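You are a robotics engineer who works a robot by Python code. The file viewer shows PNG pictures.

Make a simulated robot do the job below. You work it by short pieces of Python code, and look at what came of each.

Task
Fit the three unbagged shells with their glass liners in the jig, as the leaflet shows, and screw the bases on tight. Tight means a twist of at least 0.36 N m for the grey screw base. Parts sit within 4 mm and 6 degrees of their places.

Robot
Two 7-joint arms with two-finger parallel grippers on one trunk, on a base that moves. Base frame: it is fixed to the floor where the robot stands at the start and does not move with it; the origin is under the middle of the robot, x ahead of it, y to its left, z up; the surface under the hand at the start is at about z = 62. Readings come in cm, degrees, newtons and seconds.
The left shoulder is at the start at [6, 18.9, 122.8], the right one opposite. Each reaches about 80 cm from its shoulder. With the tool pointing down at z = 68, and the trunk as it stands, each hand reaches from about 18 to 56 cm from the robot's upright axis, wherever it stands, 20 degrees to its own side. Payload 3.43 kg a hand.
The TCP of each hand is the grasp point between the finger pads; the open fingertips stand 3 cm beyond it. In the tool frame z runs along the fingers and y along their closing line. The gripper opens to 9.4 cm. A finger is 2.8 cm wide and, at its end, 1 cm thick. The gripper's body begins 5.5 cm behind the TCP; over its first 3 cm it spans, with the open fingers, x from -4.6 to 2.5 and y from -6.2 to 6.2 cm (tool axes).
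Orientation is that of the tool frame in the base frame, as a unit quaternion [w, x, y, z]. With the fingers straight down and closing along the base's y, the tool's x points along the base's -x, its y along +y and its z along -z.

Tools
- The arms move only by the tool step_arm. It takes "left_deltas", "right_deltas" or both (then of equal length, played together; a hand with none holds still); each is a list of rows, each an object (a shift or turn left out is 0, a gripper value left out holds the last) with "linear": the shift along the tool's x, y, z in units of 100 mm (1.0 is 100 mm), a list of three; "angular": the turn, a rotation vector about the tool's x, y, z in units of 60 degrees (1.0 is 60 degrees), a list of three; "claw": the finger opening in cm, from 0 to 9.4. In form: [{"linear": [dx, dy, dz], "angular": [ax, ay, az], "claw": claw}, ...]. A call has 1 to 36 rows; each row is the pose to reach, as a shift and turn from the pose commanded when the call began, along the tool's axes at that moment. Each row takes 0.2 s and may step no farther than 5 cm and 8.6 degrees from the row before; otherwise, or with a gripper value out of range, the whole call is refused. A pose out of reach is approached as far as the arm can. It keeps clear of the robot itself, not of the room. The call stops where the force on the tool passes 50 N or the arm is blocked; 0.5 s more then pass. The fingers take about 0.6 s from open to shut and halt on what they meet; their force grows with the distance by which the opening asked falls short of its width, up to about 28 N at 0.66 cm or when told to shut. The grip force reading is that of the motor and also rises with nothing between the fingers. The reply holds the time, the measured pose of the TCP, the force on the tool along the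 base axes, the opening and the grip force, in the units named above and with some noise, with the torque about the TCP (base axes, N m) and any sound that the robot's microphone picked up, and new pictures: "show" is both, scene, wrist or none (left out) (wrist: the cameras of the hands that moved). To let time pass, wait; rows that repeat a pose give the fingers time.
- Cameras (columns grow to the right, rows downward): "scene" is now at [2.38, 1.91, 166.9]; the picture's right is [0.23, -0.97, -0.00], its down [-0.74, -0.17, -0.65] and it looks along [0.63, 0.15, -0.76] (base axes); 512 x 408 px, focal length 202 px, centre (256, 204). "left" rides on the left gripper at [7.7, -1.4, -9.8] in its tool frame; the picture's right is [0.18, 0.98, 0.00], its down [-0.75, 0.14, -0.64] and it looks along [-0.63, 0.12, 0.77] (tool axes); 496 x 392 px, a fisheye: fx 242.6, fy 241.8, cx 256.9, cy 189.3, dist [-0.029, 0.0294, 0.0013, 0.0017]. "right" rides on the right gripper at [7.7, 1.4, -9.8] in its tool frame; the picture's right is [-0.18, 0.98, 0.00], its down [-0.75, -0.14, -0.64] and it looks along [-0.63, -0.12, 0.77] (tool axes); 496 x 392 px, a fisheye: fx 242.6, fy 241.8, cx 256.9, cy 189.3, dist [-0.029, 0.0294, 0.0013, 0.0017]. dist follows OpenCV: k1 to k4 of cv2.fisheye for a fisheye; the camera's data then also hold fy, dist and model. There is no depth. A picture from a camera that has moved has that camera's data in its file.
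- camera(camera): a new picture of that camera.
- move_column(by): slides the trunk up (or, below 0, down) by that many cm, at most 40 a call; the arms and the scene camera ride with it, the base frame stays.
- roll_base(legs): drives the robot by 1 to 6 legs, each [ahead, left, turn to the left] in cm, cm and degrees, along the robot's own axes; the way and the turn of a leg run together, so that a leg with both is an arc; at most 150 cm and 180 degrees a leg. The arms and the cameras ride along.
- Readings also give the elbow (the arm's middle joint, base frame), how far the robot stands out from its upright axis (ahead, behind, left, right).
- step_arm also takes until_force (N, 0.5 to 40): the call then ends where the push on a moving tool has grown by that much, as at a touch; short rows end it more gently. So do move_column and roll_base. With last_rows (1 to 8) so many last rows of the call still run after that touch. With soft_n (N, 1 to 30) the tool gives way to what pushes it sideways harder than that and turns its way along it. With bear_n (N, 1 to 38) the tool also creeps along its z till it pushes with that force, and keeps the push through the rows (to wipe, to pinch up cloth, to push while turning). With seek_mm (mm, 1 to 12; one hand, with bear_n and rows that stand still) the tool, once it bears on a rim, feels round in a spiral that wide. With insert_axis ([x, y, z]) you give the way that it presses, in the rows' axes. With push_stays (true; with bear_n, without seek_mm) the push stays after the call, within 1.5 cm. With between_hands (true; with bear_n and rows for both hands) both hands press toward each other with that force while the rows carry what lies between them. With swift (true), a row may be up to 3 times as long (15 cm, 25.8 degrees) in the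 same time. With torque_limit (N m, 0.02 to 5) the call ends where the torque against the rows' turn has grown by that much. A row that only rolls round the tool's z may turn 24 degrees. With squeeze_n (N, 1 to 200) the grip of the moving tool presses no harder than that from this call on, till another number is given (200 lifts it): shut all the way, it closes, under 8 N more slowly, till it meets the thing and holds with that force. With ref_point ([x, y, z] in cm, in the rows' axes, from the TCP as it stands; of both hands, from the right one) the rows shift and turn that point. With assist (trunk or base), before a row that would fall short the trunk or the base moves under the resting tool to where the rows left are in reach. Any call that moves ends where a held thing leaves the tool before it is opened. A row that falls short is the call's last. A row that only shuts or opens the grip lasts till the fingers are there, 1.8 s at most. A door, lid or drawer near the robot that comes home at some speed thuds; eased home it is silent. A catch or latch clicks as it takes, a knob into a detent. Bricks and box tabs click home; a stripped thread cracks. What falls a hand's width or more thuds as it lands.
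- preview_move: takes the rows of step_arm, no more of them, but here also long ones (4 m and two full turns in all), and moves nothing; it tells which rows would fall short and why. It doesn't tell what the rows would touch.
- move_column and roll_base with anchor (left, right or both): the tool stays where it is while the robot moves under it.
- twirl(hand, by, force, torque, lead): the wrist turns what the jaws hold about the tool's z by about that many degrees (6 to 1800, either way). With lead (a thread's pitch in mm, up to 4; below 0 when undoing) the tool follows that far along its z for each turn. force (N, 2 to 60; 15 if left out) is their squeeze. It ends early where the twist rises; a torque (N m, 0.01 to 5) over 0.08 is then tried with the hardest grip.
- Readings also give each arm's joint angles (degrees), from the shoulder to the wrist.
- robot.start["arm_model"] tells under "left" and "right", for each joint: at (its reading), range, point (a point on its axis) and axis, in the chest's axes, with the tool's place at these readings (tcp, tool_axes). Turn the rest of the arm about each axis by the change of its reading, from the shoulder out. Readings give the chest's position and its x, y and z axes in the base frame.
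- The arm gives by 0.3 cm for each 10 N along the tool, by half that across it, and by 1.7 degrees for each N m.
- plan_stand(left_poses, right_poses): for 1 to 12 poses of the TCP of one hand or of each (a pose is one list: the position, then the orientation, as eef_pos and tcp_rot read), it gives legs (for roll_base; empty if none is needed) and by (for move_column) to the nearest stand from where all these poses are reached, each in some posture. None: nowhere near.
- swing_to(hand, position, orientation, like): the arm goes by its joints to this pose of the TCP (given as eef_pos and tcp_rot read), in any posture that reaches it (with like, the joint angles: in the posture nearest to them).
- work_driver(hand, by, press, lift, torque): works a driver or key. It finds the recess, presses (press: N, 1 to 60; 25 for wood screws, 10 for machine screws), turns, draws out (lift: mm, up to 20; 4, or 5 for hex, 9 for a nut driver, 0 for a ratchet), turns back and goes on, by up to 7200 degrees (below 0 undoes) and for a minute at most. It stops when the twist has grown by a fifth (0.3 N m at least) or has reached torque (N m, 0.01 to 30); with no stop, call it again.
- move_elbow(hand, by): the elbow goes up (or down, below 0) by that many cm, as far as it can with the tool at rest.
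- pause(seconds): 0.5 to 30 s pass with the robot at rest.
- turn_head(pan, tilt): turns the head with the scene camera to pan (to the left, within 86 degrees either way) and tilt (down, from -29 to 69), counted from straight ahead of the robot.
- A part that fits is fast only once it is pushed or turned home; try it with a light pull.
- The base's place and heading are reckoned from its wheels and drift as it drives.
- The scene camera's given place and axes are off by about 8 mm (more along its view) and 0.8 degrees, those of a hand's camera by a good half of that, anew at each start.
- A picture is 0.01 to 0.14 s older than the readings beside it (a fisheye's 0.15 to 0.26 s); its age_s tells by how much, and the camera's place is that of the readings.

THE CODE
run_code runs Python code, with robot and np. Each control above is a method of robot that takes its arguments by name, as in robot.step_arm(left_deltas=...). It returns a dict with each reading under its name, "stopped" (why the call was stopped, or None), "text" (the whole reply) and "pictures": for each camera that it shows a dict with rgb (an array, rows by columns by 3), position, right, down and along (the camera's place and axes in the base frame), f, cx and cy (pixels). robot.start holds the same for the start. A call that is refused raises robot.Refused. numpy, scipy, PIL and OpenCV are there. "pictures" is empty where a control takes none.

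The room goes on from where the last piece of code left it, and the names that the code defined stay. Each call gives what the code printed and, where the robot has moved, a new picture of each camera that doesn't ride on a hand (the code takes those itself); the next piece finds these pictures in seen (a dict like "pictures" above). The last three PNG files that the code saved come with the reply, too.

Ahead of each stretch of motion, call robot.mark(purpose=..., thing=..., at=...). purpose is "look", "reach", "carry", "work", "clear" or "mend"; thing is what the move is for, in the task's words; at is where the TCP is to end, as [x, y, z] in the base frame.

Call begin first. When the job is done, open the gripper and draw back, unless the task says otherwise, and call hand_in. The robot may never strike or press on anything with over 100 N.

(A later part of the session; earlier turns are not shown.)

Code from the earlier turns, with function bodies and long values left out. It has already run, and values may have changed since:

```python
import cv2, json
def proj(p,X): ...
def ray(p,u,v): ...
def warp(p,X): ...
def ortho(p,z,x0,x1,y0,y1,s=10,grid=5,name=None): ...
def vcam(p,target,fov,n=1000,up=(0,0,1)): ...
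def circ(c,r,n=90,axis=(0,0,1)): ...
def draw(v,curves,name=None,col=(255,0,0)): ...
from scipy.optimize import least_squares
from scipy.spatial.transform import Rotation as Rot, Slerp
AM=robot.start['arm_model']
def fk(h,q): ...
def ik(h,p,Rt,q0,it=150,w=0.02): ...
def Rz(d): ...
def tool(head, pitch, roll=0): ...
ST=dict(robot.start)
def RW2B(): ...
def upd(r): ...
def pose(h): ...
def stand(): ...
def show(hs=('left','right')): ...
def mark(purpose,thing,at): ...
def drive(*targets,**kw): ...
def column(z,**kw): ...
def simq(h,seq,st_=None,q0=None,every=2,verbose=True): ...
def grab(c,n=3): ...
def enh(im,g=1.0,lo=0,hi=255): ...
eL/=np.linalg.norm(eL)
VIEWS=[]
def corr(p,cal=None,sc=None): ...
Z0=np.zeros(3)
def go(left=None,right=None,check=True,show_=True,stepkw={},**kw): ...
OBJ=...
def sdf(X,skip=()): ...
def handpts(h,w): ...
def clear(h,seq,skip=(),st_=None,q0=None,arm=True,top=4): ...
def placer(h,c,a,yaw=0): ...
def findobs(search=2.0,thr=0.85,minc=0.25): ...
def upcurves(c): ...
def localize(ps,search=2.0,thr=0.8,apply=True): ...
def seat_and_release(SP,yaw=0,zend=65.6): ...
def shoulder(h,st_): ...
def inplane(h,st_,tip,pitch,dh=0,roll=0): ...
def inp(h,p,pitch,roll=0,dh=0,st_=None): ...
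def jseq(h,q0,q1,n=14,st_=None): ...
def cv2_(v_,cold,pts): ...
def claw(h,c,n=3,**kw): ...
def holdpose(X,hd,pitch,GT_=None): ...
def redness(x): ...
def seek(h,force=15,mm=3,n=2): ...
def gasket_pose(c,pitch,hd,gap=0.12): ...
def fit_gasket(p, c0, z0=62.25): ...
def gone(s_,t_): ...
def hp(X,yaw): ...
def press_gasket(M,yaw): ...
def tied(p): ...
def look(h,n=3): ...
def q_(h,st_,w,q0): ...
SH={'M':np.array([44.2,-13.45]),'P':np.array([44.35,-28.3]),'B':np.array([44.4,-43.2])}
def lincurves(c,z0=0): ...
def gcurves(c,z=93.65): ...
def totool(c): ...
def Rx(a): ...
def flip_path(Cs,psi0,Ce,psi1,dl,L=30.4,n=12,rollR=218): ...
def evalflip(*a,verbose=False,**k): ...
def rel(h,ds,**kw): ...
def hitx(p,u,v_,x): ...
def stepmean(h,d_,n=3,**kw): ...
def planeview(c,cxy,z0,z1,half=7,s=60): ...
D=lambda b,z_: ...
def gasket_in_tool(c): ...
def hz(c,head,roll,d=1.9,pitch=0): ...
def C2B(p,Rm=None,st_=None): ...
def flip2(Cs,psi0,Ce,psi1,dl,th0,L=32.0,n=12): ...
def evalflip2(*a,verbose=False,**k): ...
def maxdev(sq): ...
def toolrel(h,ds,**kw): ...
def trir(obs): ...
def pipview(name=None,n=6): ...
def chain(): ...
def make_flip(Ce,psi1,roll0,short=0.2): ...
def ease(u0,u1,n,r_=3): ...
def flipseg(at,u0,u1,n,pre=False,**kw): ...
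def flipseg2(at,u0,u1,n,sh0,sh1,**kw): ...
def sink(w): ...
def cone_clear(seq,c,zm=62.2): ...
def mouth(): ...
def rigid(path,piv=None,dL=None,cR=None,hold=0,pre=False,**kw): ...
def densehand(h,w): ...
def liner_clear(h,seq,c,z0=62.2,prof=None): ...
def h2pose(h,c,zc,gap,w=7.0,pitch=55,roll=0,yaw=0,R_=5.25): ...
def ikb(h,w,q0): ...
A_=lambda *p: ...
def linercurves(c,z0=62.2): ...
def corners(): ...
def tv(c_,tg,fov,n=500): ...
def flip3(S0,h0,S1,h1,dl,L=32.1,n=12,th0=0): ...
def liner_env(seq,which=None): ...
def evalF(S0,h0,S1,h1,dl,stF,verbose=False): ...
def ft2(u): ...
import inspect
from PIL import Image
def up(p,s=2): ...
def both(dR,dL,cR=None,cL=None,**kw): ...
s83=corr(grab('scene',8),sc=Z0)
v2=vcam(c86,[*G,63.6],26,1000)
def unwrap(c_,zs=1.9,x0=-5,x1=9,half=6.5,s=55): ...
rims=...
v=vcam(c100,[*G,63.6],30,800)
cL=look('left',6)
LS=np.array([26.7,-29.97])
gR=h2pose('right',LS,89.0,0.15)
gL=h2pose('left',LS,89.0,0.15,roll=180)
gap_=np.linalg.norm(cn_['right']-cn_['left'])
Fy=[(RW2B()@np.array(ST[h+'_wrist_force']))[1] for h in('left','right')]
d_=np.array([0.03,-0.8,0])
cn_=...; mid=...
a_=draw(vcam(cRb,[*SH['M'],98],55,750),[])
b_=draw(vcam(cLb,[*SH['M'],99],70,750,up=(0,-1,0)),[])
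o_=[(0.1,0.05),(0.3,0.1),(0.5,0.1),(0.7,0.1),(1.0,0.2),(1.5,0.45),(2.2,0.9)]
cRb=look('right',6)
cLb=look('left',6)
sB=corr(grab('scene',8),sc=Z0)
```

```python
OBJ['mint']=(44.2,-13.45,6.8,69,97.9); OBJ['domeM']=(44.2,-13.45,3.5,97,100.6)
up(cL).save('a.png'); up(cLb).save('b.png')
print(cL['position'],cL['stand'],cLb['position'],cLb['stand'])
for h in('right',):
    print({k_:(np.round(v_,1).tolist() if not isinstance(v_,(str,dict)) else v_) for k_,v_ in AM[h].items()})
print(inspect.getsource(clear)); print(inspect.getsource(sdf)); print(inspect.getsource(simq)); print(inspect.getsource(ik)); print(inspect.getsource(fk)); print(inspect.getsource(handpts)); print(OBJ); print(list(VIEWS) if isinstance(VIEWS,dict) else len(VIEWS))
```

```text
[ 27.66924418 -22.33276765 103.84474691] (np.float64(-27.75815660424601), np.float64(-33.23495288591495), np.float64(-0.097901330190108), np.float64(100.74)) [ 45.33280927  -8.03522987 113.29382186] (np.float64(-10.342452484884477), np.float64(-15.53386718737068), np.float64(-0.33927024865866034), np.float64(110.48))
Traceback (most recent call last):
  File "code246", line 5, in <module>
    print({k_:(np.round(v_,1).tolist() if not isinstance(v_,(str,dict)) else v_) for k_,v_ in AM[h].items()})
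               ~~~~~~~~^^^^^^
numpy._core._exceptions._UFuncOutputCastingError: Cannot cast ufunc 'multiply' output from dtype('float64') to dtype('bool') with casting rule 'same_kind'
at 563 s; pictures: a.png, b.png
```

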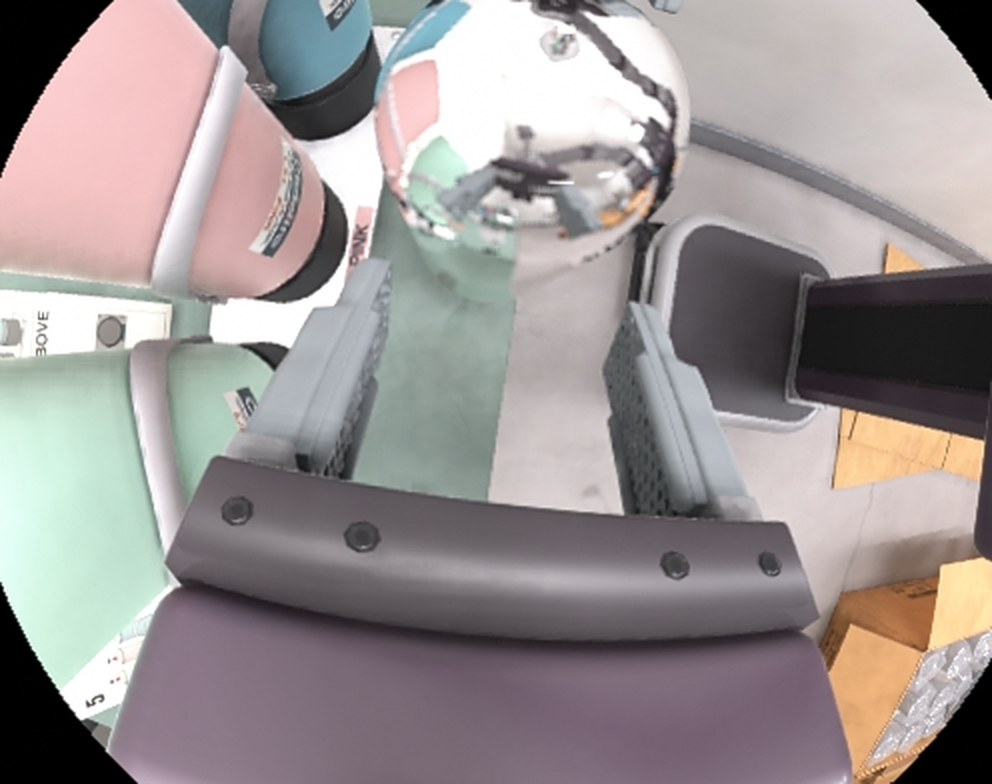

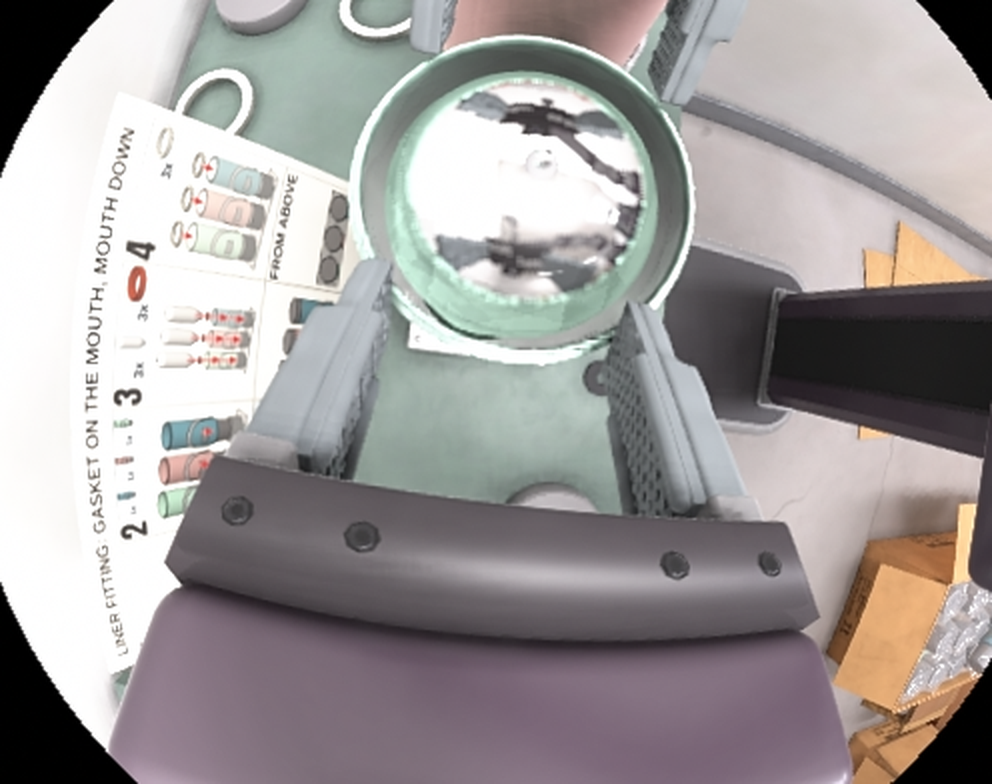

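```python
def rray(c_,u,v):
    st_=c_['stand']; Rr=Rz(st_[2]); return Rr.T@(np.array(c_['position'])-[st_[0],st_[1],0]),Rr.T@ray(c_,u/2,v/2)
def tri(a,b):
    (o1,d1),(o2,d2)=a,b; A=sum(np.eye(3)-np.outer(d,d) for d in(d1,d2)); return np.linalg.solve(A,sum((np.eye(3)-np.outer(d,d))@o for o,d in((o1,d1),(o2,d2))))
print(tri(rray(cL,803,277),rray(cLb,775,291)),tri(rray(cL,790,400),rray(cLb,761,403)))
for zb in (15,20,25,30):
    print(zb,[ (lambda o,d:(o+d*(zb-o[2])/d[2]).round(1))(*rray(cL,*p_))[:2] for p_ in [(803,277),(790,400),(652,280),(700,215),(780,428),(828,265)]])
for p_ in [(812,282),(900,273),(985,265),(797,397),(900,420),(980,436),(978,440),(975,540)]:
    o,d=rray(cL,*p_); print(p_,[(o+d*(x_-o[0])/d[0]).round(1) for x_ in(-8,0,8)])
print([(i,p['cam'],np.round(p['position']),np.round(p['along'],1)) for i,p in enumerate(VIEWS)])
```

```text
[ -9.26541366 -12.33373209  25.71185996] [-7.21307093 12.43951377 29.37842333]
15 [array([-18.2, -15.5]), array([-19.5,  13. ]), array([20.2, -5.6]), array([ 11.2, -21.8]), array([-18.1,  19.7]), array([-26.1, -20.6])]
20 [array([-14., -14.]), array([-15.3,  12.9]), array([22.1, -4.6]), array([ 13.7, -19.9]), array([-14. ,  19.2]), array([-21.5, -18.8])]
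25 [array([ -9.9, -12.5]), array([-11. ,  12.8]), array([24.1, -3.7]), array([ 16.2, -18.1]), array([-9.8, 18.8]), array([-16.9, -17. ])]
30 [array([ -5.7, -11. ]), array([-6.8, 12.7]), array([26.1, -2.8]), array([ 18.7, -16.2]), array([-5.7, 18.3]), array([-12.3, -15.2])]
(812, 282) [array([ -8. , -10.6,  30.3]), array([ 0. , -7.9, 39.6]), array([ 8. , -5.1, 48.9])]
(900, 273) [array([ -8. , -10.5,  52.9]), array([ 0. , -7.8, 59.3]), array([ 8. , -5.1, 65.8])]
(985, 265) [array([ -8. , -10.6,  68.8]), array([ 0. , -7.8, 73.2]), array([ 8. , -5.1, 77.6])]
(797, 397) [array([-8. , 11.9, 30.6]), array([ 0. , 11.8, 39.8]), array([ 8. , 11.7, 49.1])]
(900, 420) [array([-8. , 12. , 56.7]), array([ 0. , 11.8, 62.7]), array([ 8. , 11.7, 68.6])]
(980, 436) [array([-8. , 11.7, 71.1]), array([ 0. , 11.6, 75.2]), array([ 8. , 11.5, 79.4])]
(978, 440) [array([-8. , 12.2, 70.9]), array([ 0. , 12.1, 75.1]), array([ 8. , 11.9, 79.2])]
(975, 540) [array([-8. , 24.3, 74.4]), array([ 0. , 22.6, 78.1]), array([ 8. , 20.9, 81.8])]
[(0, 'scene', array([  3.,   1., 167.]), array([ 0.6, -0.1, -0.8])), (1, 'left', array([ 34.,   0., 115.]), array([ 0.6, -0.2, -0.8])), (2, 'right', array([ 17., -22., 115.]), array([ 0.5, -0.4, -0.8])), (3, 'scene', array([-14.,  15., 137.]), array([ 0.6,  0.1, -0.8])), (4, 'left', array([14., 28., 85.]), array([ 0.6,  0.1, -0.8])), (5, 'right', array([ 8.,  1., 85.]), array([ 0.6, -0.1, -0.8])), (6, 'scene', array([-14.,  15., 137.]), array([ 0.6,  0.1, -0.8])), (7, 'left', array([ 2., 45., 96.]), array([ 0.4,  0.5, -0.8])), (8, 'right', array([45., -3., 90.]), array([ 1. , -0.1, -0.3])), (9, 'scene', array([-14.,  15., 137.]), array([ 0.6,  0.1, -0.8])), (10, 'right', array([ 40., -15.,  85.]), array([ 0.9, -0.3,  0.4])), (11, 'scene', array([-14.,  15., 139.]),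 array([ 0.6,  0.1, -0.8])), (12, 'right', array([ 41., -19.,  83.]), array([ 0.7, -0.4,  0.6])), (13, 'scene', array([-14.,  15., 139.]), array([ 0.6,  0.1, -0.8])), (14, 'right', array([ 31., -20.,  86.]), array([ 0.7,  0.4, -0.6])), (15, 'left', array([ 2., 45., 96.]), array([ 0.4,  0.5, -0.8])), (16, 'scene', array([-14.,  15., 139.]), array([ 0.6,  0.1, -0.8])), (17, 'right', array([ 32., -21.,  80.]), array([ 0.6,  0.4, -0.7])), (18, 'scene', array([-14.,  15., 139.]), array([ 0.6,  0.1, -0.8])), (19, 'right', array([ 26., -24.,  80.]), array([ 0.6,  0.4, -0.7])), (20, 'scene', array([-14.,  15., 139.]), array([ 0.6,  0.1, -0.8]))]
at 563 s; pictures: none, as the robot has not moved
```

```python
for nm in ('s81','s83','s_','sflip'):
    if nm in globals(): print(nm,np.round(globals()[nm]['position']))
im1=ortho(s83,0,-5,75,-100,60,s=8,grid=10); Image.fromarray(im1).save('a.png')
v=vcam(s83,[45,-68,20],34,800); v2=vcam(corr(VIEWS[3]),[45,130,20],40,800)
Image.fromarray(np.hstack([enh(v['rgb'],0.7),enh(v2['rgb'],0.7)])).save('b.png')
```

```text
s81 [-25. -31. 145.]
s83 [-25. -31. 145.]
Traceback (most recent call last):
  File "code249", line 2, in <module>
    if nm in globals(): print(nm,np.round(globals()[nm]['position']))
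                                          ~~~~~~~~~~~~~^^^^^^^^^^^^
TypeError: tuple indices must be integers or slices, not str
at 563 s; pictures: none, as the robot has not moved
```

```python
im1=ortho(s83,0,-5,75,-100,60,s=8,grid=10); Image.fromarray(im1).save('a.png')
v=vcam(s83,[45,-68,20],34,800); v2=vcam(corr(VIEWS[3]),[45,130,20],50,800)
Image.fromarray(np.hstack([enh(v['rgb'],0.7),enh(v2['rgb'],0.7)])).save('b.png')
```

```text
at 563 s; pictures: a.png, b.png
```

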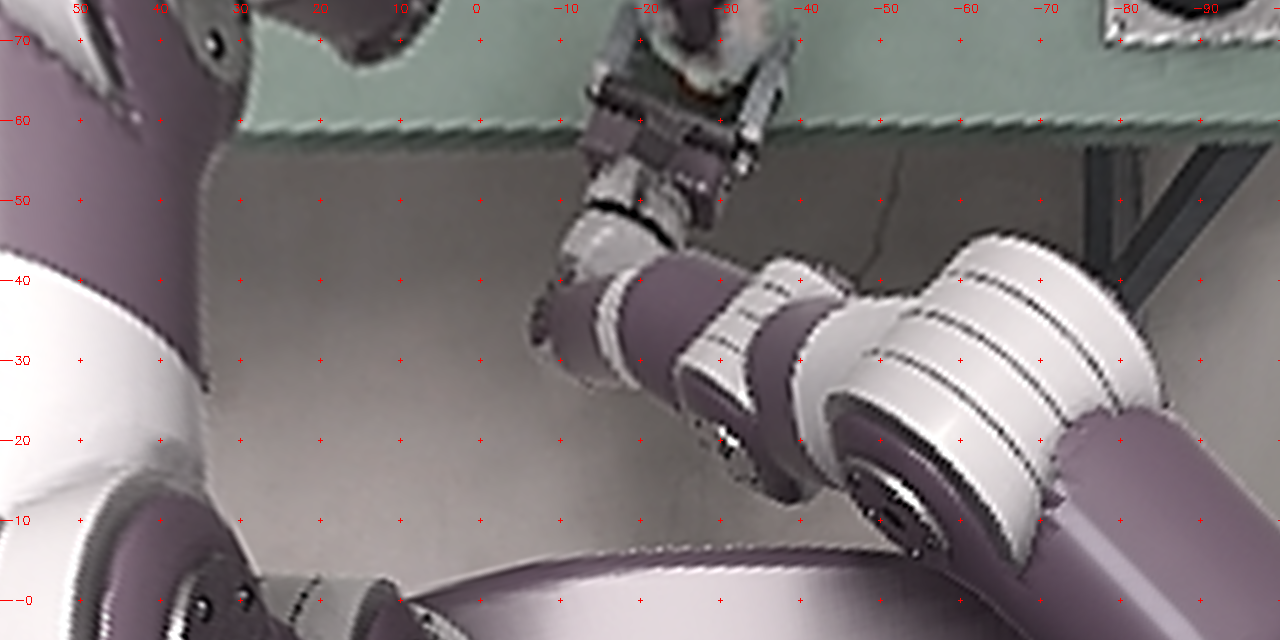

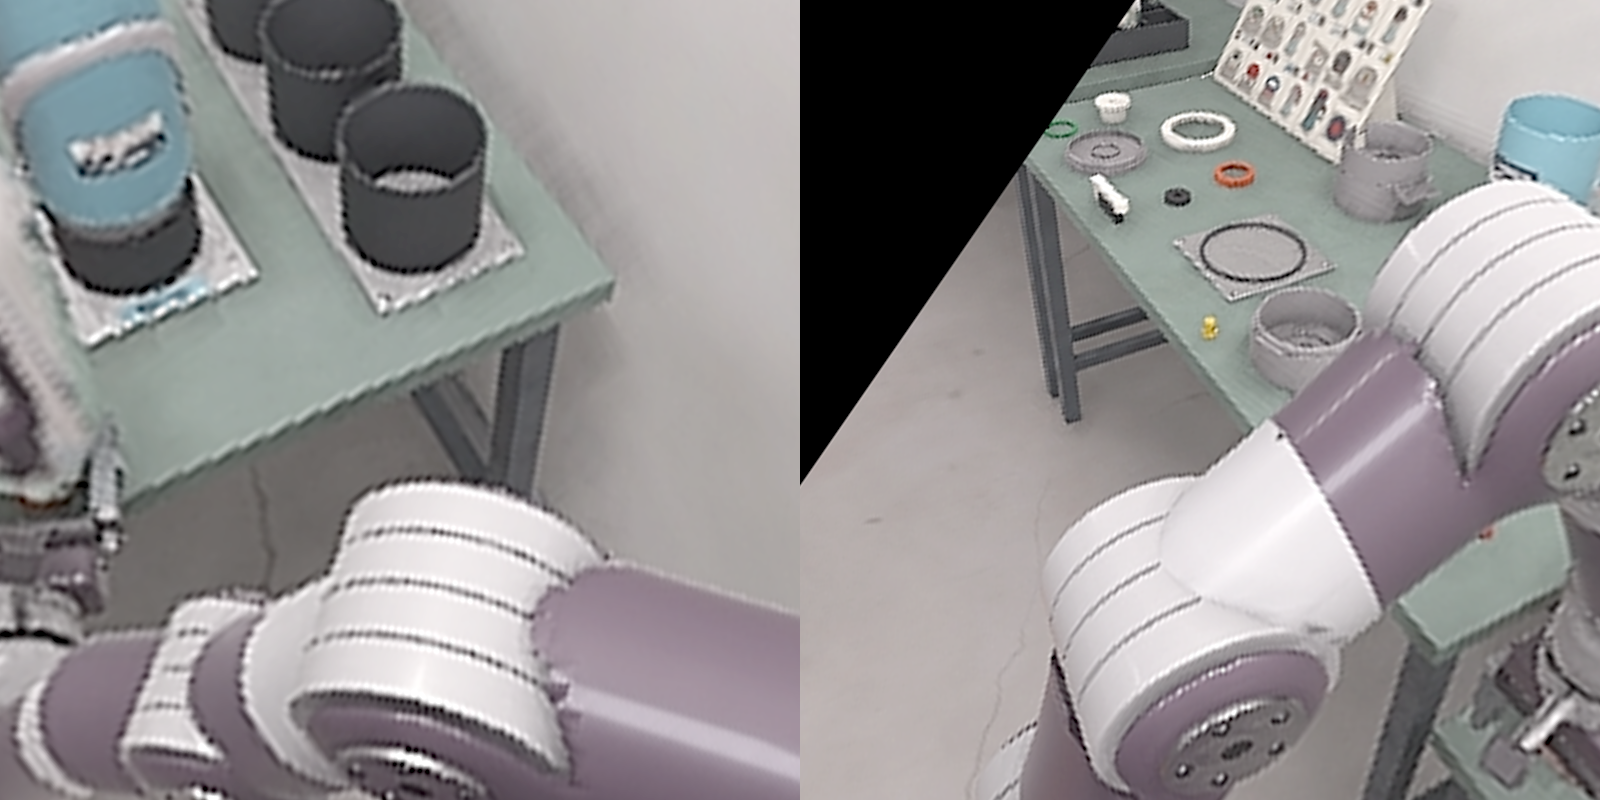

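```python
cLc=look('left',10)
va_=vcam(cLc,[80,-31,63],22,600); vb_=vcam(cLc,[62,-46.8,63],22,600); 
vc_=vcam(cLc,[68,-14,84],30,600,up=(0.4,0,1)); 
c_=corr(VIEWS[10]); 
vd_=vcam(corr(VIEWS[8]),[62,-46.8,63],24,600); ve_=vcam(corr(VIEWS[4]),[33,13.3,64],34,600); vf_=vcam(corr(VIEWS[4]),[80,30,63],14,600)
Image.fromarray(np.vstack([np.hstack([enh(x['rgb'],1.6) for x in(va_,vb_,vc_)]),np.hstack([x['rgb'] for x in(vd_,ve_,vf_)])])).save('a.png')
# leaflet, flat, from the best earlier view
def leafview(c_,s=34):
    us=np.arange(21,-21.8,-1/s); vs=np.arange(30.8,0,-1/s)
    X=np.array([55.8,0,62.3])+us[None,:,None]*np.array([0,1.,0])+vs[:,None,None]*eL
    return warp(c_,X)
Image.fromarray(leafview(corr(VIEWS[8]))).save('b.png')
```

```text
at 563 s; pictures: a.png, b.png
```

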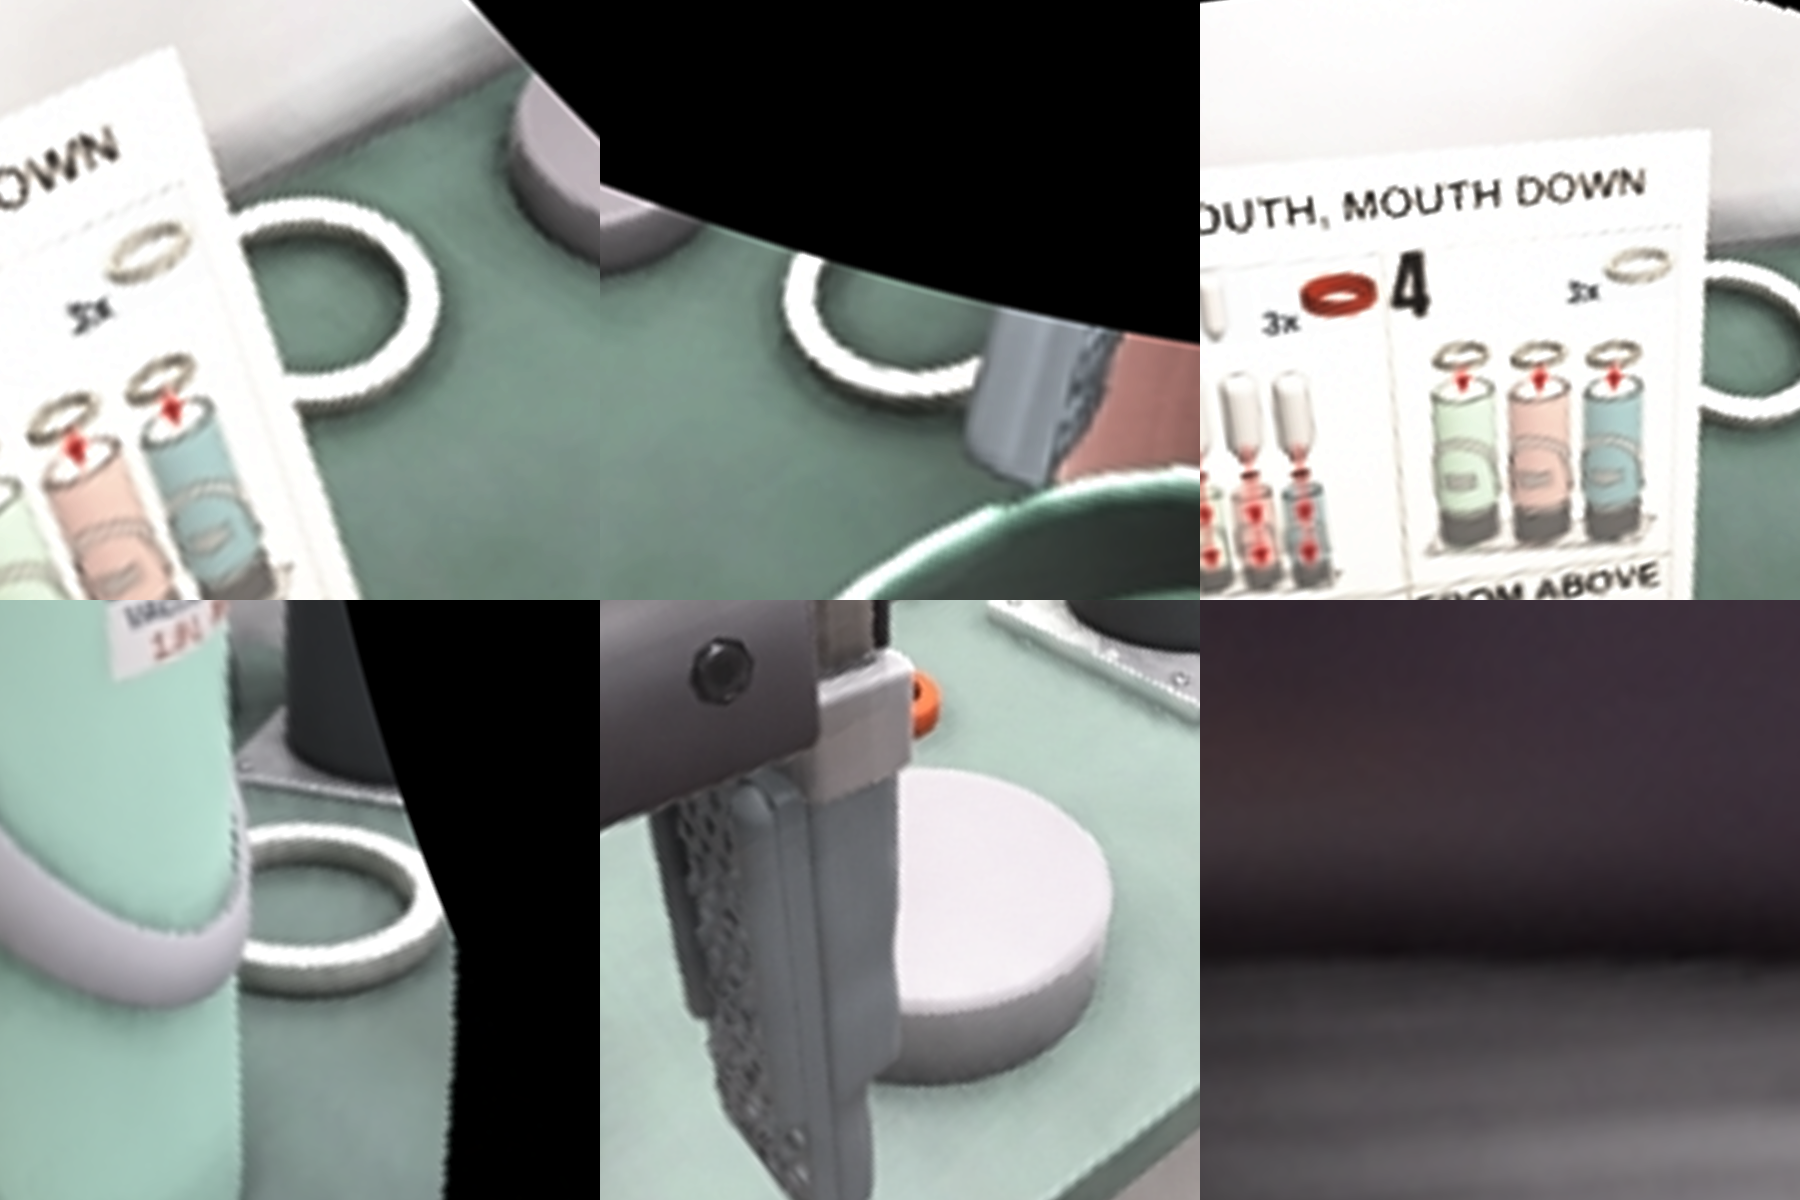

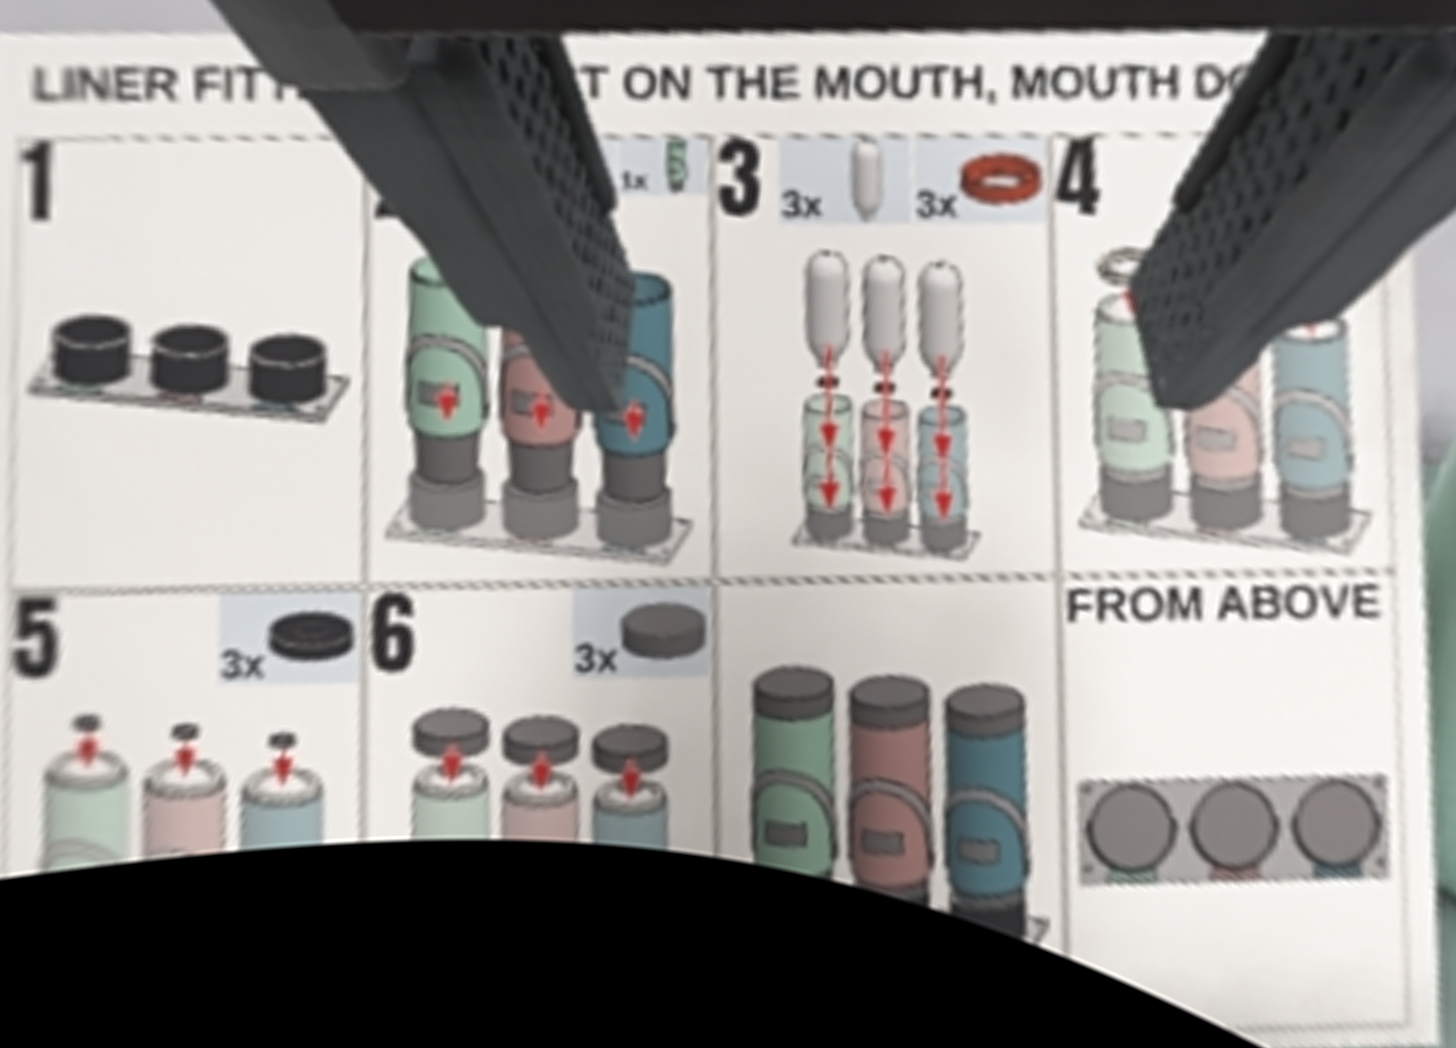

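```python
for k_,nm in zip('MPB',('mint','pink','blue')):
    OBJ[nm]=(*SH[k_],6.1,69,97.9); OBJ[nm+'H']=(SH[k_][0]-0.3,SH[k_][1],7.0,72,87); OBJ['dome'+k_]=(*SH[k_],3.3,97,100.6)
OBJ['base2']=(78.5,-48,6.1,62.2,65.9); OBJ['base3']=(78.6,-63.7,6.1,62.2,65.9)
def armpts(pts,ax):
    a5=ax[4]/np.linalg.norm(ax[4]); e0=pts[5]+a5*((pts[3]-pts[5])@a5)
    X=np.vstack([np.linspace(pts[0]-[0,0,8],pts[1],5),np.linspace(pts[1],pts[2],6),np.linspace(pts[2],pts[3],6),np.linspace(pts[3],e0,2),np.linspace(e0,pts[5],12)])
    r_=np.r_[np.full(5,6.5),np.full(6,6.0),np.full(6,5.8),np.full(2,5.5),np.full(12,4.8)]
    return X,r_
def armclear(h,q,st_=None,skip=()):
    st_=st_ or stand(); Rr=Rz(st_[2]); c=np.array([st_[0],st_[1],st_[3]]); _,_,pts,ax=fk(h,q); X,r_=armpts(pts@Rr.T+c,ax@Rr.T)
    return sorted([(round(float((d-r_).min()),1),n) for n,d in sdf(X,skip).items()])[:2]
def ikfix(h,p,Rt,q0,j,val):
    rg=np.array(AM[h]['range']); fr=[i for i in range(7) if i!=j]
    def res(x):
        q=np.zeros(7); q[fr]=x; q[j]=val; pp,RR,_,_=fk(h,q); return np.r_[(p-pp),20*Rot.from_matrix(Rt@RR.T).as_rotvec()]
    x0=np.clip(np.array(q0,float)[fr],rg[fr,0]+0.1,rg[fr,1]-0.1)
    s=least_squares(res,x0,bounds=(rg[fr,0],rg[fr,1]),max_nfev=60); q=np.zeros(7); q[fr]=s.x; q[j]=val; return q,np.linalg.norm(s.fun)
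def nullfam(h,p,Rt,st_,q0,w=4,vals=(-10,0,10,20,30,40,50,60,70,80)):
    Rr=Rz(st_[2]); c=np.array([st_[0],st_[1],st_[3]]); pc,Rc=Rr.T@(p-c),Rr.T@Rt
    q,ep,er=ik(h,pc,Rc,q0); X=handpts(h,w)@Rt.T+p; W_=np.array([[0,0,z] for z in(-14,-17,-20.5)])@Rt.T+p
    print(h,'q',q.round().astype(int),'err',round(ep+er,1),'wrist',W_[-1].round(),'hand',sorted([(round(float(d.min()),1),n) for n,d in sdf(X,('table',)).items()])[:2],'wr',sorted([(round(float(d.min()-4.8),1),n) for n,d in sdf(W_).items()])[:1])
    out=[]
    for v_ in vals:
        q2,e=ikfix(h,pc,Rc,q,2,v_)
        if e<0.2: out.append((v_,*armclear(h,q2,st_)[0]))
    print('    ',out)
R1=np.array([61.9,-46.8]); R2=np.array([80,-30.5])
def ringpose(c,head,pitch,roll,side,zt=62.45,rm=4.85):
    """side=+1: pinch the wall on the left of the heading; the lowest finger corner is at zt, over the wall's mid line"""
    Rm=tool(head,pitch,roll); lf=Rz(head)@np.array([0,side*rm,0]); xs=1.35 if Rm[2,0]<0 else -1.35
    tip=np.array([0,0,3.0]) if pitch>88 else np.array([xs*min(1,(90-pitch)/25),0,3.0])
    low=(Rm@np.array([xs,0,3.0]))[2]; p=np.array([*c,0])+lf-Rm@tip; p[2]=zt-low
    return p,Rm
for stA in [(19,-44,0,106),(19,-44,0,112)]:
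    print(stA)
    nullfam('left',*ringpose(R2,0,55,180,-1),stA,[10,40,25,60,0,-20,-160])
    nullfam('left',*ringpose(R2,-30,55,180,1),stA,[10,40,25,60,-60,-30,-110])
    nullfam('left',*ringpose(R2,30,55,180,-1),stA,[10,40,25,60,60,-30,110])
    nullfam('right',*ringpose(R1,90,60,180,-1),stA,[-4,33,24,66,-139,-61,-108])
    nullfam('right',*ringpose(R1,90,60,180,1),stA,[-4,33,24,66,-139,-61,-108])
```

```text
(19, -44, 0, 106)
left q [ -13   88  -11   85   26  -18 -172] err 22.1 wrist [ 68. -35.  82.] hand [(3.1, 'base2'), (4.6, 'wallB')] wr [(8.8, 'leaflet')]
     [(70, -5.0, 'domeP')]
left q [   6   73   31   44  -97  -20 -113] err 0.0 wrist [ 72. -20.  82.] hand [(1.0, 'wallB'), (6.9, 'leaflet')] wr [(-0.9, 'leaflet')]
     [(-10, -4.9, 'leaflet'), (0, -4.9, 'leaflet'), (10, -5.0, 'leaflet'), (20, -5.1, 'leaflet'), (30, -5.0, 'leaflet'), (40, -4.9, 'leaflet'), (50, -4.7, 'leaflet'), (60, -4.4, 'leaflet')]
left q [-19  83  14  48 110 -27 110] err 0.0 wrist [ 72. -41.  82.] hand [(1.4, 'wallB'), (1.6, 'base2')] wr [(7.0, 'base2')]
     [(-10, -1.8, 'domeP'), (0, -1.1, 'domeP'), (10, -0.6, 'domeP'), (20, -0.8, 'domeP'), (30, -1.4, 'domeP'), (40, -2.5, 'domeP')]
right q [  -7   58   49   48 -122  -36 -134] err 0.0 wrist [ 67. -57.  83.] hand [(1.9, 'rack3'), (2.2, 'base2')] wr [(2.2, 'rack3')]
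     [(-10, 6.1, 'rack3'), (0, 6.1, 'rack3'), (10, 6.1, 'rack3'), (20, 6.1, 'rack3'), (30, 6.1, 'rack3'), (40, 6.1, 'rack3'), (50, 6.1, 'rack3'), (60, 6.1, 'rack3'), (70, 6.1, 'rack3'), (80, 5.7, 'blue')]
right q [ -10   38   76   52 -104  -31 -152] err 0.0 wrist [ 57. -57.  83.] hand [(1.2, 'blueH'), (1.8, 'blue')] wr [(3.2, 'rack3')]
     [(50, 6.6, 'rack3'), (60, 6.6, 'rack3'), (70, 6.6, 'rack3'), (80, 6.3, 'blue')]
(19, -44, 0, 112)
left q [ -13   99  -11   73   28  -17 -172] err 23.6 wrist [ 68. -35.  82.] hand [(3.1, 'base2'), (4.6, 'wallB')] wr [(8.8, 'leaflet')]
     []
left q [   6   91   17   40  -97  -20 -114] err 0.0 wrist [ 72. -20.  82.] hand [(1.0, 'wallB'), (6.9, 'leaflet')] wr [(-0.9, 'leaflet')]
     [(-10, -5.0, 'leaflet'), (0, -5.1, 'leaflet'), (10, -5.1, 'leaflet'), (20, -5.0, 'leaflet'), (30, -4.8, 'leaflet'), (40, -4.6, 'leaflet')]
left q [-19 101   4  37 116 -28 104] err 0.0 wrist [ 72. -41.  82.] hand [(1.4, 'wallB'), (1.6, 'base2')] wr [(7.0, 'base2')]
     [(-10, -1.3, 'domeP'), (0, -1.1, 'domeP'), (10, -1.3, 'domeP'), (20, -2.2, 'domeP')]
right q [  -7   74   41   42 -120  -35 -136] err 0.0 wrist [ 67. -57.  83.] hand [(1.9, 'rack3'), (2.2, 'base2')] wr [(2.2, 'rack3')]
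     [(-10, 6.1, 'rack3'), (0, 6.1, 'rack3'), (10, 6.1, 'rack3'), (20, 6.1, 'rack3'), (30, 6.1, 'rack3'), (40, 6.1, 'rack3'), (50, 6.1, 'rack3'), (60, 6.1, 'rack3')]
right q [ -10   53   75   39 -103  -30 -154] err 0.0 wrist [ 57. -57.  83.] hand [(1.2, 'blueH'), (1.8, 'blue')] wr [(3.2, 'rack3')]
     [(50, 6.6, 'rack3'), (60, 6.6, 'rack3'), (70, 6.6, 'rack3'), (80, 6.3, 'blue')]
at 563 s; pictures: none, as the robot has not moved
```

```python
def armgeo(h,q,st_):
    Rr=Rz(st_[2]); c=np.array([st_[0],st_[1],st_[3]]); _,_,pts,ax=fk(h,q); return pts@Rr.T+c,ax@Rr.T
sC=corr(grab('scene',6),sc=Z0); cv_=[]
for h in('left','right'):
    pts,ax=armgeo(h,ST[h+'_joint angles'],stand())
    for j,r_,hw in((1,6,5.5),(2,5.5,4.5),(3,5,4.5)):
        for s_ in(-1,1): cv_.append(circ(pts[j]+s_*hw*ax[j],r_,40,axis=ax[j]))
    a5=ax[4]
    for d_ in(0,8,16): cv_.append(circ(pts[5]-d_*a5,4,30,axis=a5))
    cv_.append(circ(pts[0],6,40))
im=np.asarray(up(sC,3)).copy()
for X in cv_:
    for q_ in proj(sC,X): cv2.circle(im,(int(q_[0]*3+1),int(q_[1]*3+1)),1,(255,0,0),-1)
Image.fromarray(im[330:1224,300:1536]).save('a.png')
up(cRb).save('b.png')
```

```text
at 563 s; pictures: a.png, b.png
```

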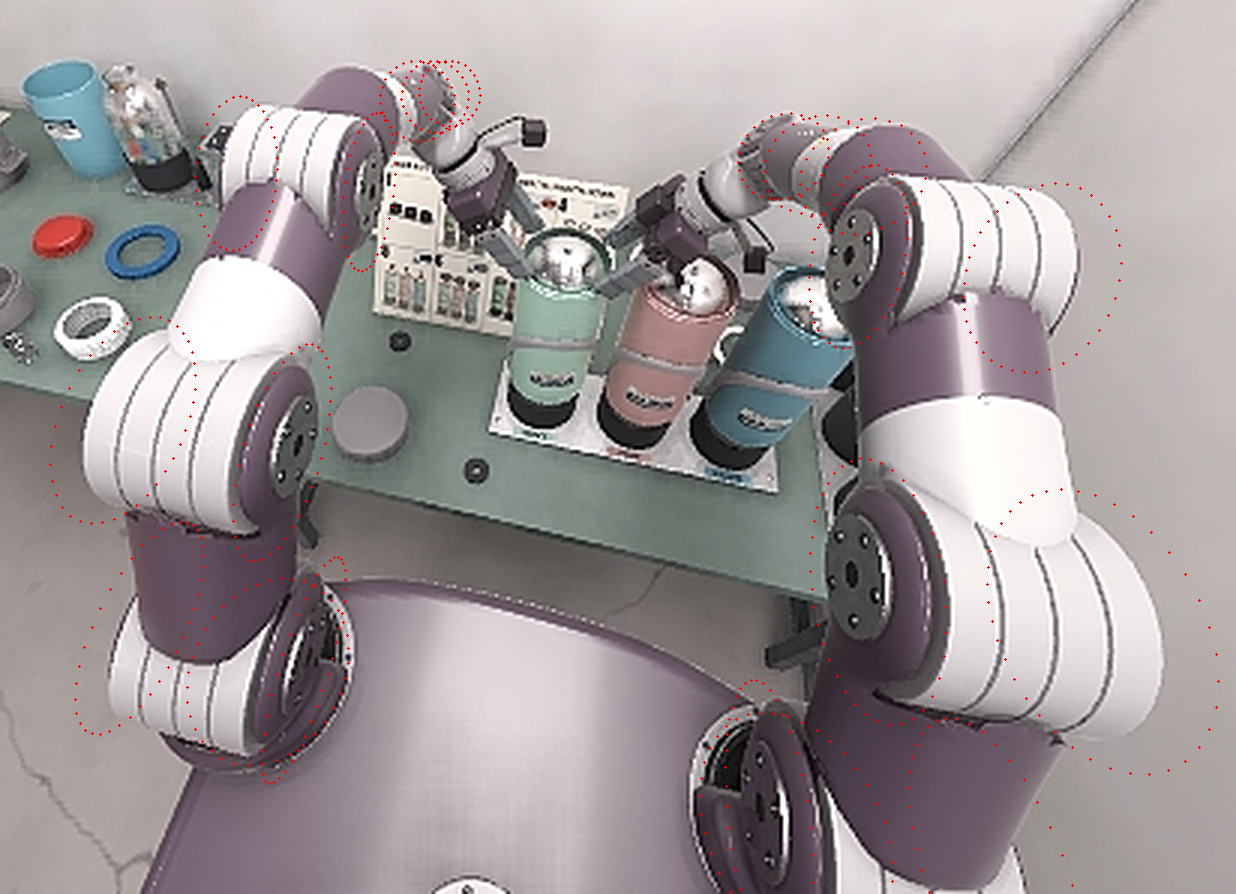

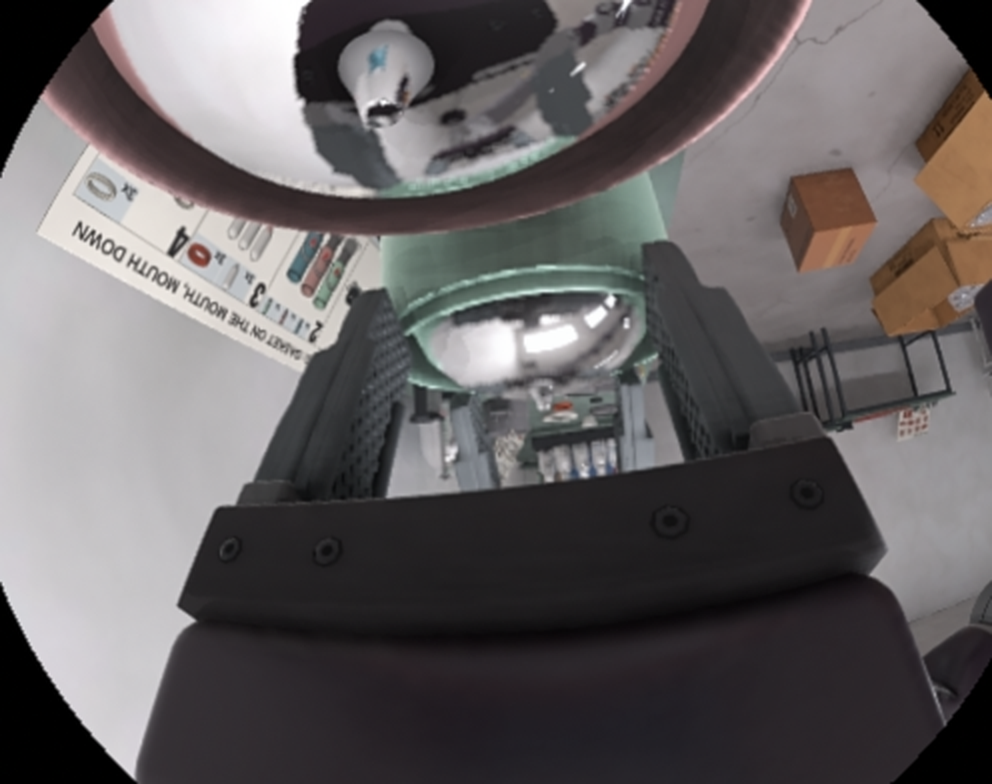

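```python
def armpts(pts,ax):
    a5=ax[4]/np.linalg.norm(ax[4]); e0=pts[5]+a5*((pts[3]-pts[5])@a5)
    X=np.vstack([np.linspace(pts[0]-[0,0,8],pts[1],5),np.linspace(pts[1],pts[2],7),np.linspace(pts[2],pts[3],7),np.linspace(pts[3],e0,2),np.linspace(e0,pts[5],12)])
    r_=np.r_[np.full(5,6.5),np.full(7,5.2),np.linspace(5.0,4.5,7),np.full(2,4.4),np.full(12,4.1)]
    return X,r_
for k_ in 'MPB': OBJ['dome'+k_]=(*SH[k_],3.0,97,99.3); OBJ['pip'+k_]=(*SH[k_],0.7,99,100.6)
def evalgrip(h,p,Rt,st_,q0,w=4,skip=()):
    Rr=Rz(st_[2]); c=np.array([st_[0],st_[1],st_[3]]); pc,Rc=Rr.T@(p-c),Rr.T@Rt
    q,ep,er=ik(h,pc,Rc,q0,it=60)
    if ep+er>0.2: return None
    X=handpts(h,w)@Rt.T+p; W_=np.array([[0,0,z] for z in(-14,-17,-20.5)])@Rt.T+p
    hd=min([(round(float(d.min()),1),n) for n,d in sdf(X,('table',)+skip).items()]+[(round(float(d.min()-4.1),1),n) for n,d in sdf(W_).items()])
    fam=[]
    for v_ in (0,15,30,45,60,75):
        q2,e=ikfix(h,pc,Rc,q,2,v_)
        if e<0.2: fam.append((v_,*armclear(h,q2,st_)[0]))
    return q.round().astype(int),hd,armclear(h,q,st_)[0],[(a,b) for a,b,c_ in fam]
import itertools
print('ring2 right arm')
for st_ in [(18,-45,0,100),(18,-45,0,104),(18,-45,20,102),(18,-45,20,108)]:
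    for head,pitch,side in [(90,50,1),(70,50,1),(70,45,1),(55,50,1)]:
        o=evalgrip('right',*ringpose(R2,head,pitch,180,side),st_,[-20,60,20,50,-110,-50,-130]); print(st_,head,pitch,o)
print('ring2 left arm')
for st_ in [(18,-45,0,102),(18,-45,0,106),(18,-45,-15,106)]:
    for head,pitch,side in [(15,55,-1),(30,50,-1),(40,50,1),(20,50,1)]:
        o=evalgrip('left',*ringpose(R2,head,pitch,180,side),st_,[-15,70,20,50,100,-30,110]); print(st_,head,pitch,side,o)
```

```text
ring2 right arm
(18, -45, 0, 100) 90 50 (array([ -21,   91,    3,   35, -127,  -49, -105]), (3.3, 'base2'), (1.4, 'blue'), [(0, 1.4), (15, 1.4)])
(18, -45, 0, 100) 70 50 (array([ -25,   78,   13,   48, -109,  -29, -106]), (3.3, 'base2'), (0.1, 'blue'), [(0, 0.2), (15, 0.0), (30, -0.5), (45, -0.5)])
(18, -45, 0, 100) 70 45 (array([ -24,   75,   22,   44,  -98,  -31, -117]), (2.5, 'base2'), (0.3, 'blue'), [(0, 0.6), (15, 0.5), (30, 0.1), (45, 0.1)])
(18, -45, 0, 100) 55 50 (array([ -29,   74,   19,   49,  -95,  -16, -105]), (4.2, 'base2'), (-1.1, 'blue'), [(0, -0.5), (15, -0.8), (30, -2.0), (45, -2.6)])
(18, -45, 0, 104) 90 50 (array([ -21,  109,   -9,   22, -131,  -53,  -98]), (3.3, 'base2'), (1.4, 'blue'), [(0, 1.4)])
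(18, -45, 0, 104) 70 50 (array([ -25,   88,    9,   42, -109,  -29, -106]), (3.3, 'base2'), (0.1, 'blue'), [(0, 0.3), (15, -0.1), (30, -0.6)])
(18, -45, 0, 104) 70 45 (array([ -24,   86,   16,   40,  -98,  -31, -118]), (2.5, 'base2'), (0.4, 'blue'), [(0, 0.8), (15, 0.5), (30, 0.0)])
(18, -45, 0, 104) 55 50 (array([ -29,   83,   15,   44,  -94,  -16, -106]), (4.2, 'base2'), (-1.0, 'blue'), [(0, -0.3), (15, -1.0), (30, -2.3), (45, -2.5)])
(18, -45, 20, 102) 90 50 (array([   0,   70,   28,   48, -112,  -41, -127]), (3.3, 'base2'), (4.3, 'blue'), [(0, 3.5), (15, 4.3), (30, 4.3), (45, 3.3), (60, 1.7)])
(18, -45, 20, 102) 70 50 (array([  -5,   58,   48,   42,  -91,  -27, -126]), (3.3, 'base2'), (3.2, 'blue'), [(0, 3.5), (15, 4.4), (30, 4.5), (45, 3.5), (60, 1.6), (75, -0.4)])
(18, -45, 20, 102) 70 45 (array([  -3,   57,   54,   37,  -84,  -31, -134]), (2.5, 'base2'), (2.7, 'blue'), [(0, 3.4), (15, 4.3), (30, 4.4), (45, 3.6), (60, 2.0), (75, 0.2)])
(18, -45, 20, 102) 55 50 (array([  -9,   54,   60,   34,  -76,  -17, -125]), (4.2, 'base2'), (0.9, 'blue'), [(0, 3.2), (15, 4.1), (30, 4.1), (45, 2.9), (60, 0.8), (75, -1.9)])
(18, -45, 20, 108) 90 50 (array([   0,   85,   19,   42, -111,  -41, -128]), (3.3, 'base2'), (5.0, 'blue'), [(0, 4.9), (15, 5.1), (30, 4.4), (45, 2.3)])
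(18, -45, 20, 108) 70 50 (array([  -5,   73,   41,   36,  -89,  -27, -129]), (3.3, 'base2'), (3.8, 'blue'), [(0, 5.2), (15, 5.6), (30, 5.0), (45, 3.2), (60, 0.4)])
(18, -45, 20, 108) 70 45 (array([  -3,   73,   46,   31,  -82,  -31, -137]), (2.5, 'base2'), (3.2, 'blue'), [(0, 5.0), (15, 5.4), (30, 4.9), (45, 3.3), (60, 0.9)])
(18, -45, 20, 108) 55 50 (array([  -9,   69,   53,   26,  -72,  -17, -129]), (4.2, 'base2'), (1.3, 'blue'), [(0, 5.0), (15, 5.2), (30, 4.5), (45, 2.6), (60, -0.1)])
ring2 left arm
(18, -45, 0, 102) 15 55 -1 (array([-15,  64,  34,  50,  95, -17, 110]), (1.6, 'base2'), (1.5, 'pipP'), [(0, 0.4), (15, 1.4), (30, 1.6), (45, 0.4), (60, -2.8)])
(18, -45, 0, 102) 30 50 -1 (array([-19,  72,  25,  47, 102, -29, 118]), (1.0, 'base2'), (0.5, 'domeP'), [(0, -0.3), (15, 0.5), (30, 0.2), (45, -1.9)])
(18, -45, 0, 102) 40 50 1 (array([-13,  55,  53,  43,  95, -31, 130]), (5.9, 'base2'), (0.8, 'pink'), [(0, 0.7), (15, 1.8), (30, 2.1), (45, 1.7), (60, -0.2), (75, -3.8)])
(18, -45, 0, 102) 20 50 1 (array([ -6,  48,  68,  33,  72, -18, 130]), (4.0, 'leaflet'), (-1.0, 'domeP'), [(0, 0.8), (15, 2.0), (30, 2.5), (45, 2.0), (60, 0.4), (75, -2.3)])
(18, -45, 0, 106) 15 55 -1 (array([-15,  73,  31,  44,  93, -17, 112]), (1.6, 'base2'), (2.3, 'pink'), [(0, 1.7), (15, 2.6), (30, 2.5), (45, -0.0), (60, -4.1)])
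(18, -45, 0, 106) 30 50 -1 (array([-19,  82,  20,  43, 101, -29, 118]), (1.0, 'base2'), (1.0, 'pink'), [(0, 0.9), (15, 1.3), (30, -0.1), (45, -3.3)])
(18, -45, 0, 106) 40 50 1 (array([-13,  64,  50,  38,  93, -31, 132]), (5.9, 'base2'), (1.2, 'pink'), [(0, 2.1), (15, 3.0), (30, 3.3), (45, 1.8), (60, -0.6)])
(18, -45, 0, 106) 20 50 1 (array([ -6,  58,  65,  27,  69, -18, 133]), (4.0, 'leaflet'), (-0.6, 'domeP'), [(0, 2.3), (15, 3.2), (30, 3.5), (45, 2.8), (60, 0.4), (75, -3.0)])
(18, -45, -15, 106) 15 55 -1 (array([  1,  57,  60,  34,  81, -16, 124]), (1.6, 'base2'), (2.1, 'pinkH'), [(0, 2.1), (15, 2.1), (30, 2.1), (45, 2.1), (60, 2.1), (75, 0.1)])
(18, -45, -15, 106) 30 50 -1 (array([ -3,  65,  49,  37,  90, -28, 130]), (1.0, 'base2'), (2.1, 'pinkH'), [(0, 2.1), (15, 2.1), (30, 2.1), (45, 2.1), (60, 1.6)])
(18, -45, -15, 106) 40 50 1 (array([  4,  52,  68,  37,  82, -30, 143]), (5.9, 'base2'), (2.1, 'pinkH'), [(0, 2.1), (15, 2.1), (30, 2.1), (45, 2.1), (60, 2.1), (75, 2.0)])
(18, -45, -15, 106) 20 50 1 (array([ 11,  48,  78,  31,  48, -20, 152]), (4.0, 'leaflet'), (2.1, 'pinkH'), [(45, 2.1), (60, 2.1), (75, 2.1)])
at 563 s; pictures: none, as the robot has not moved
```

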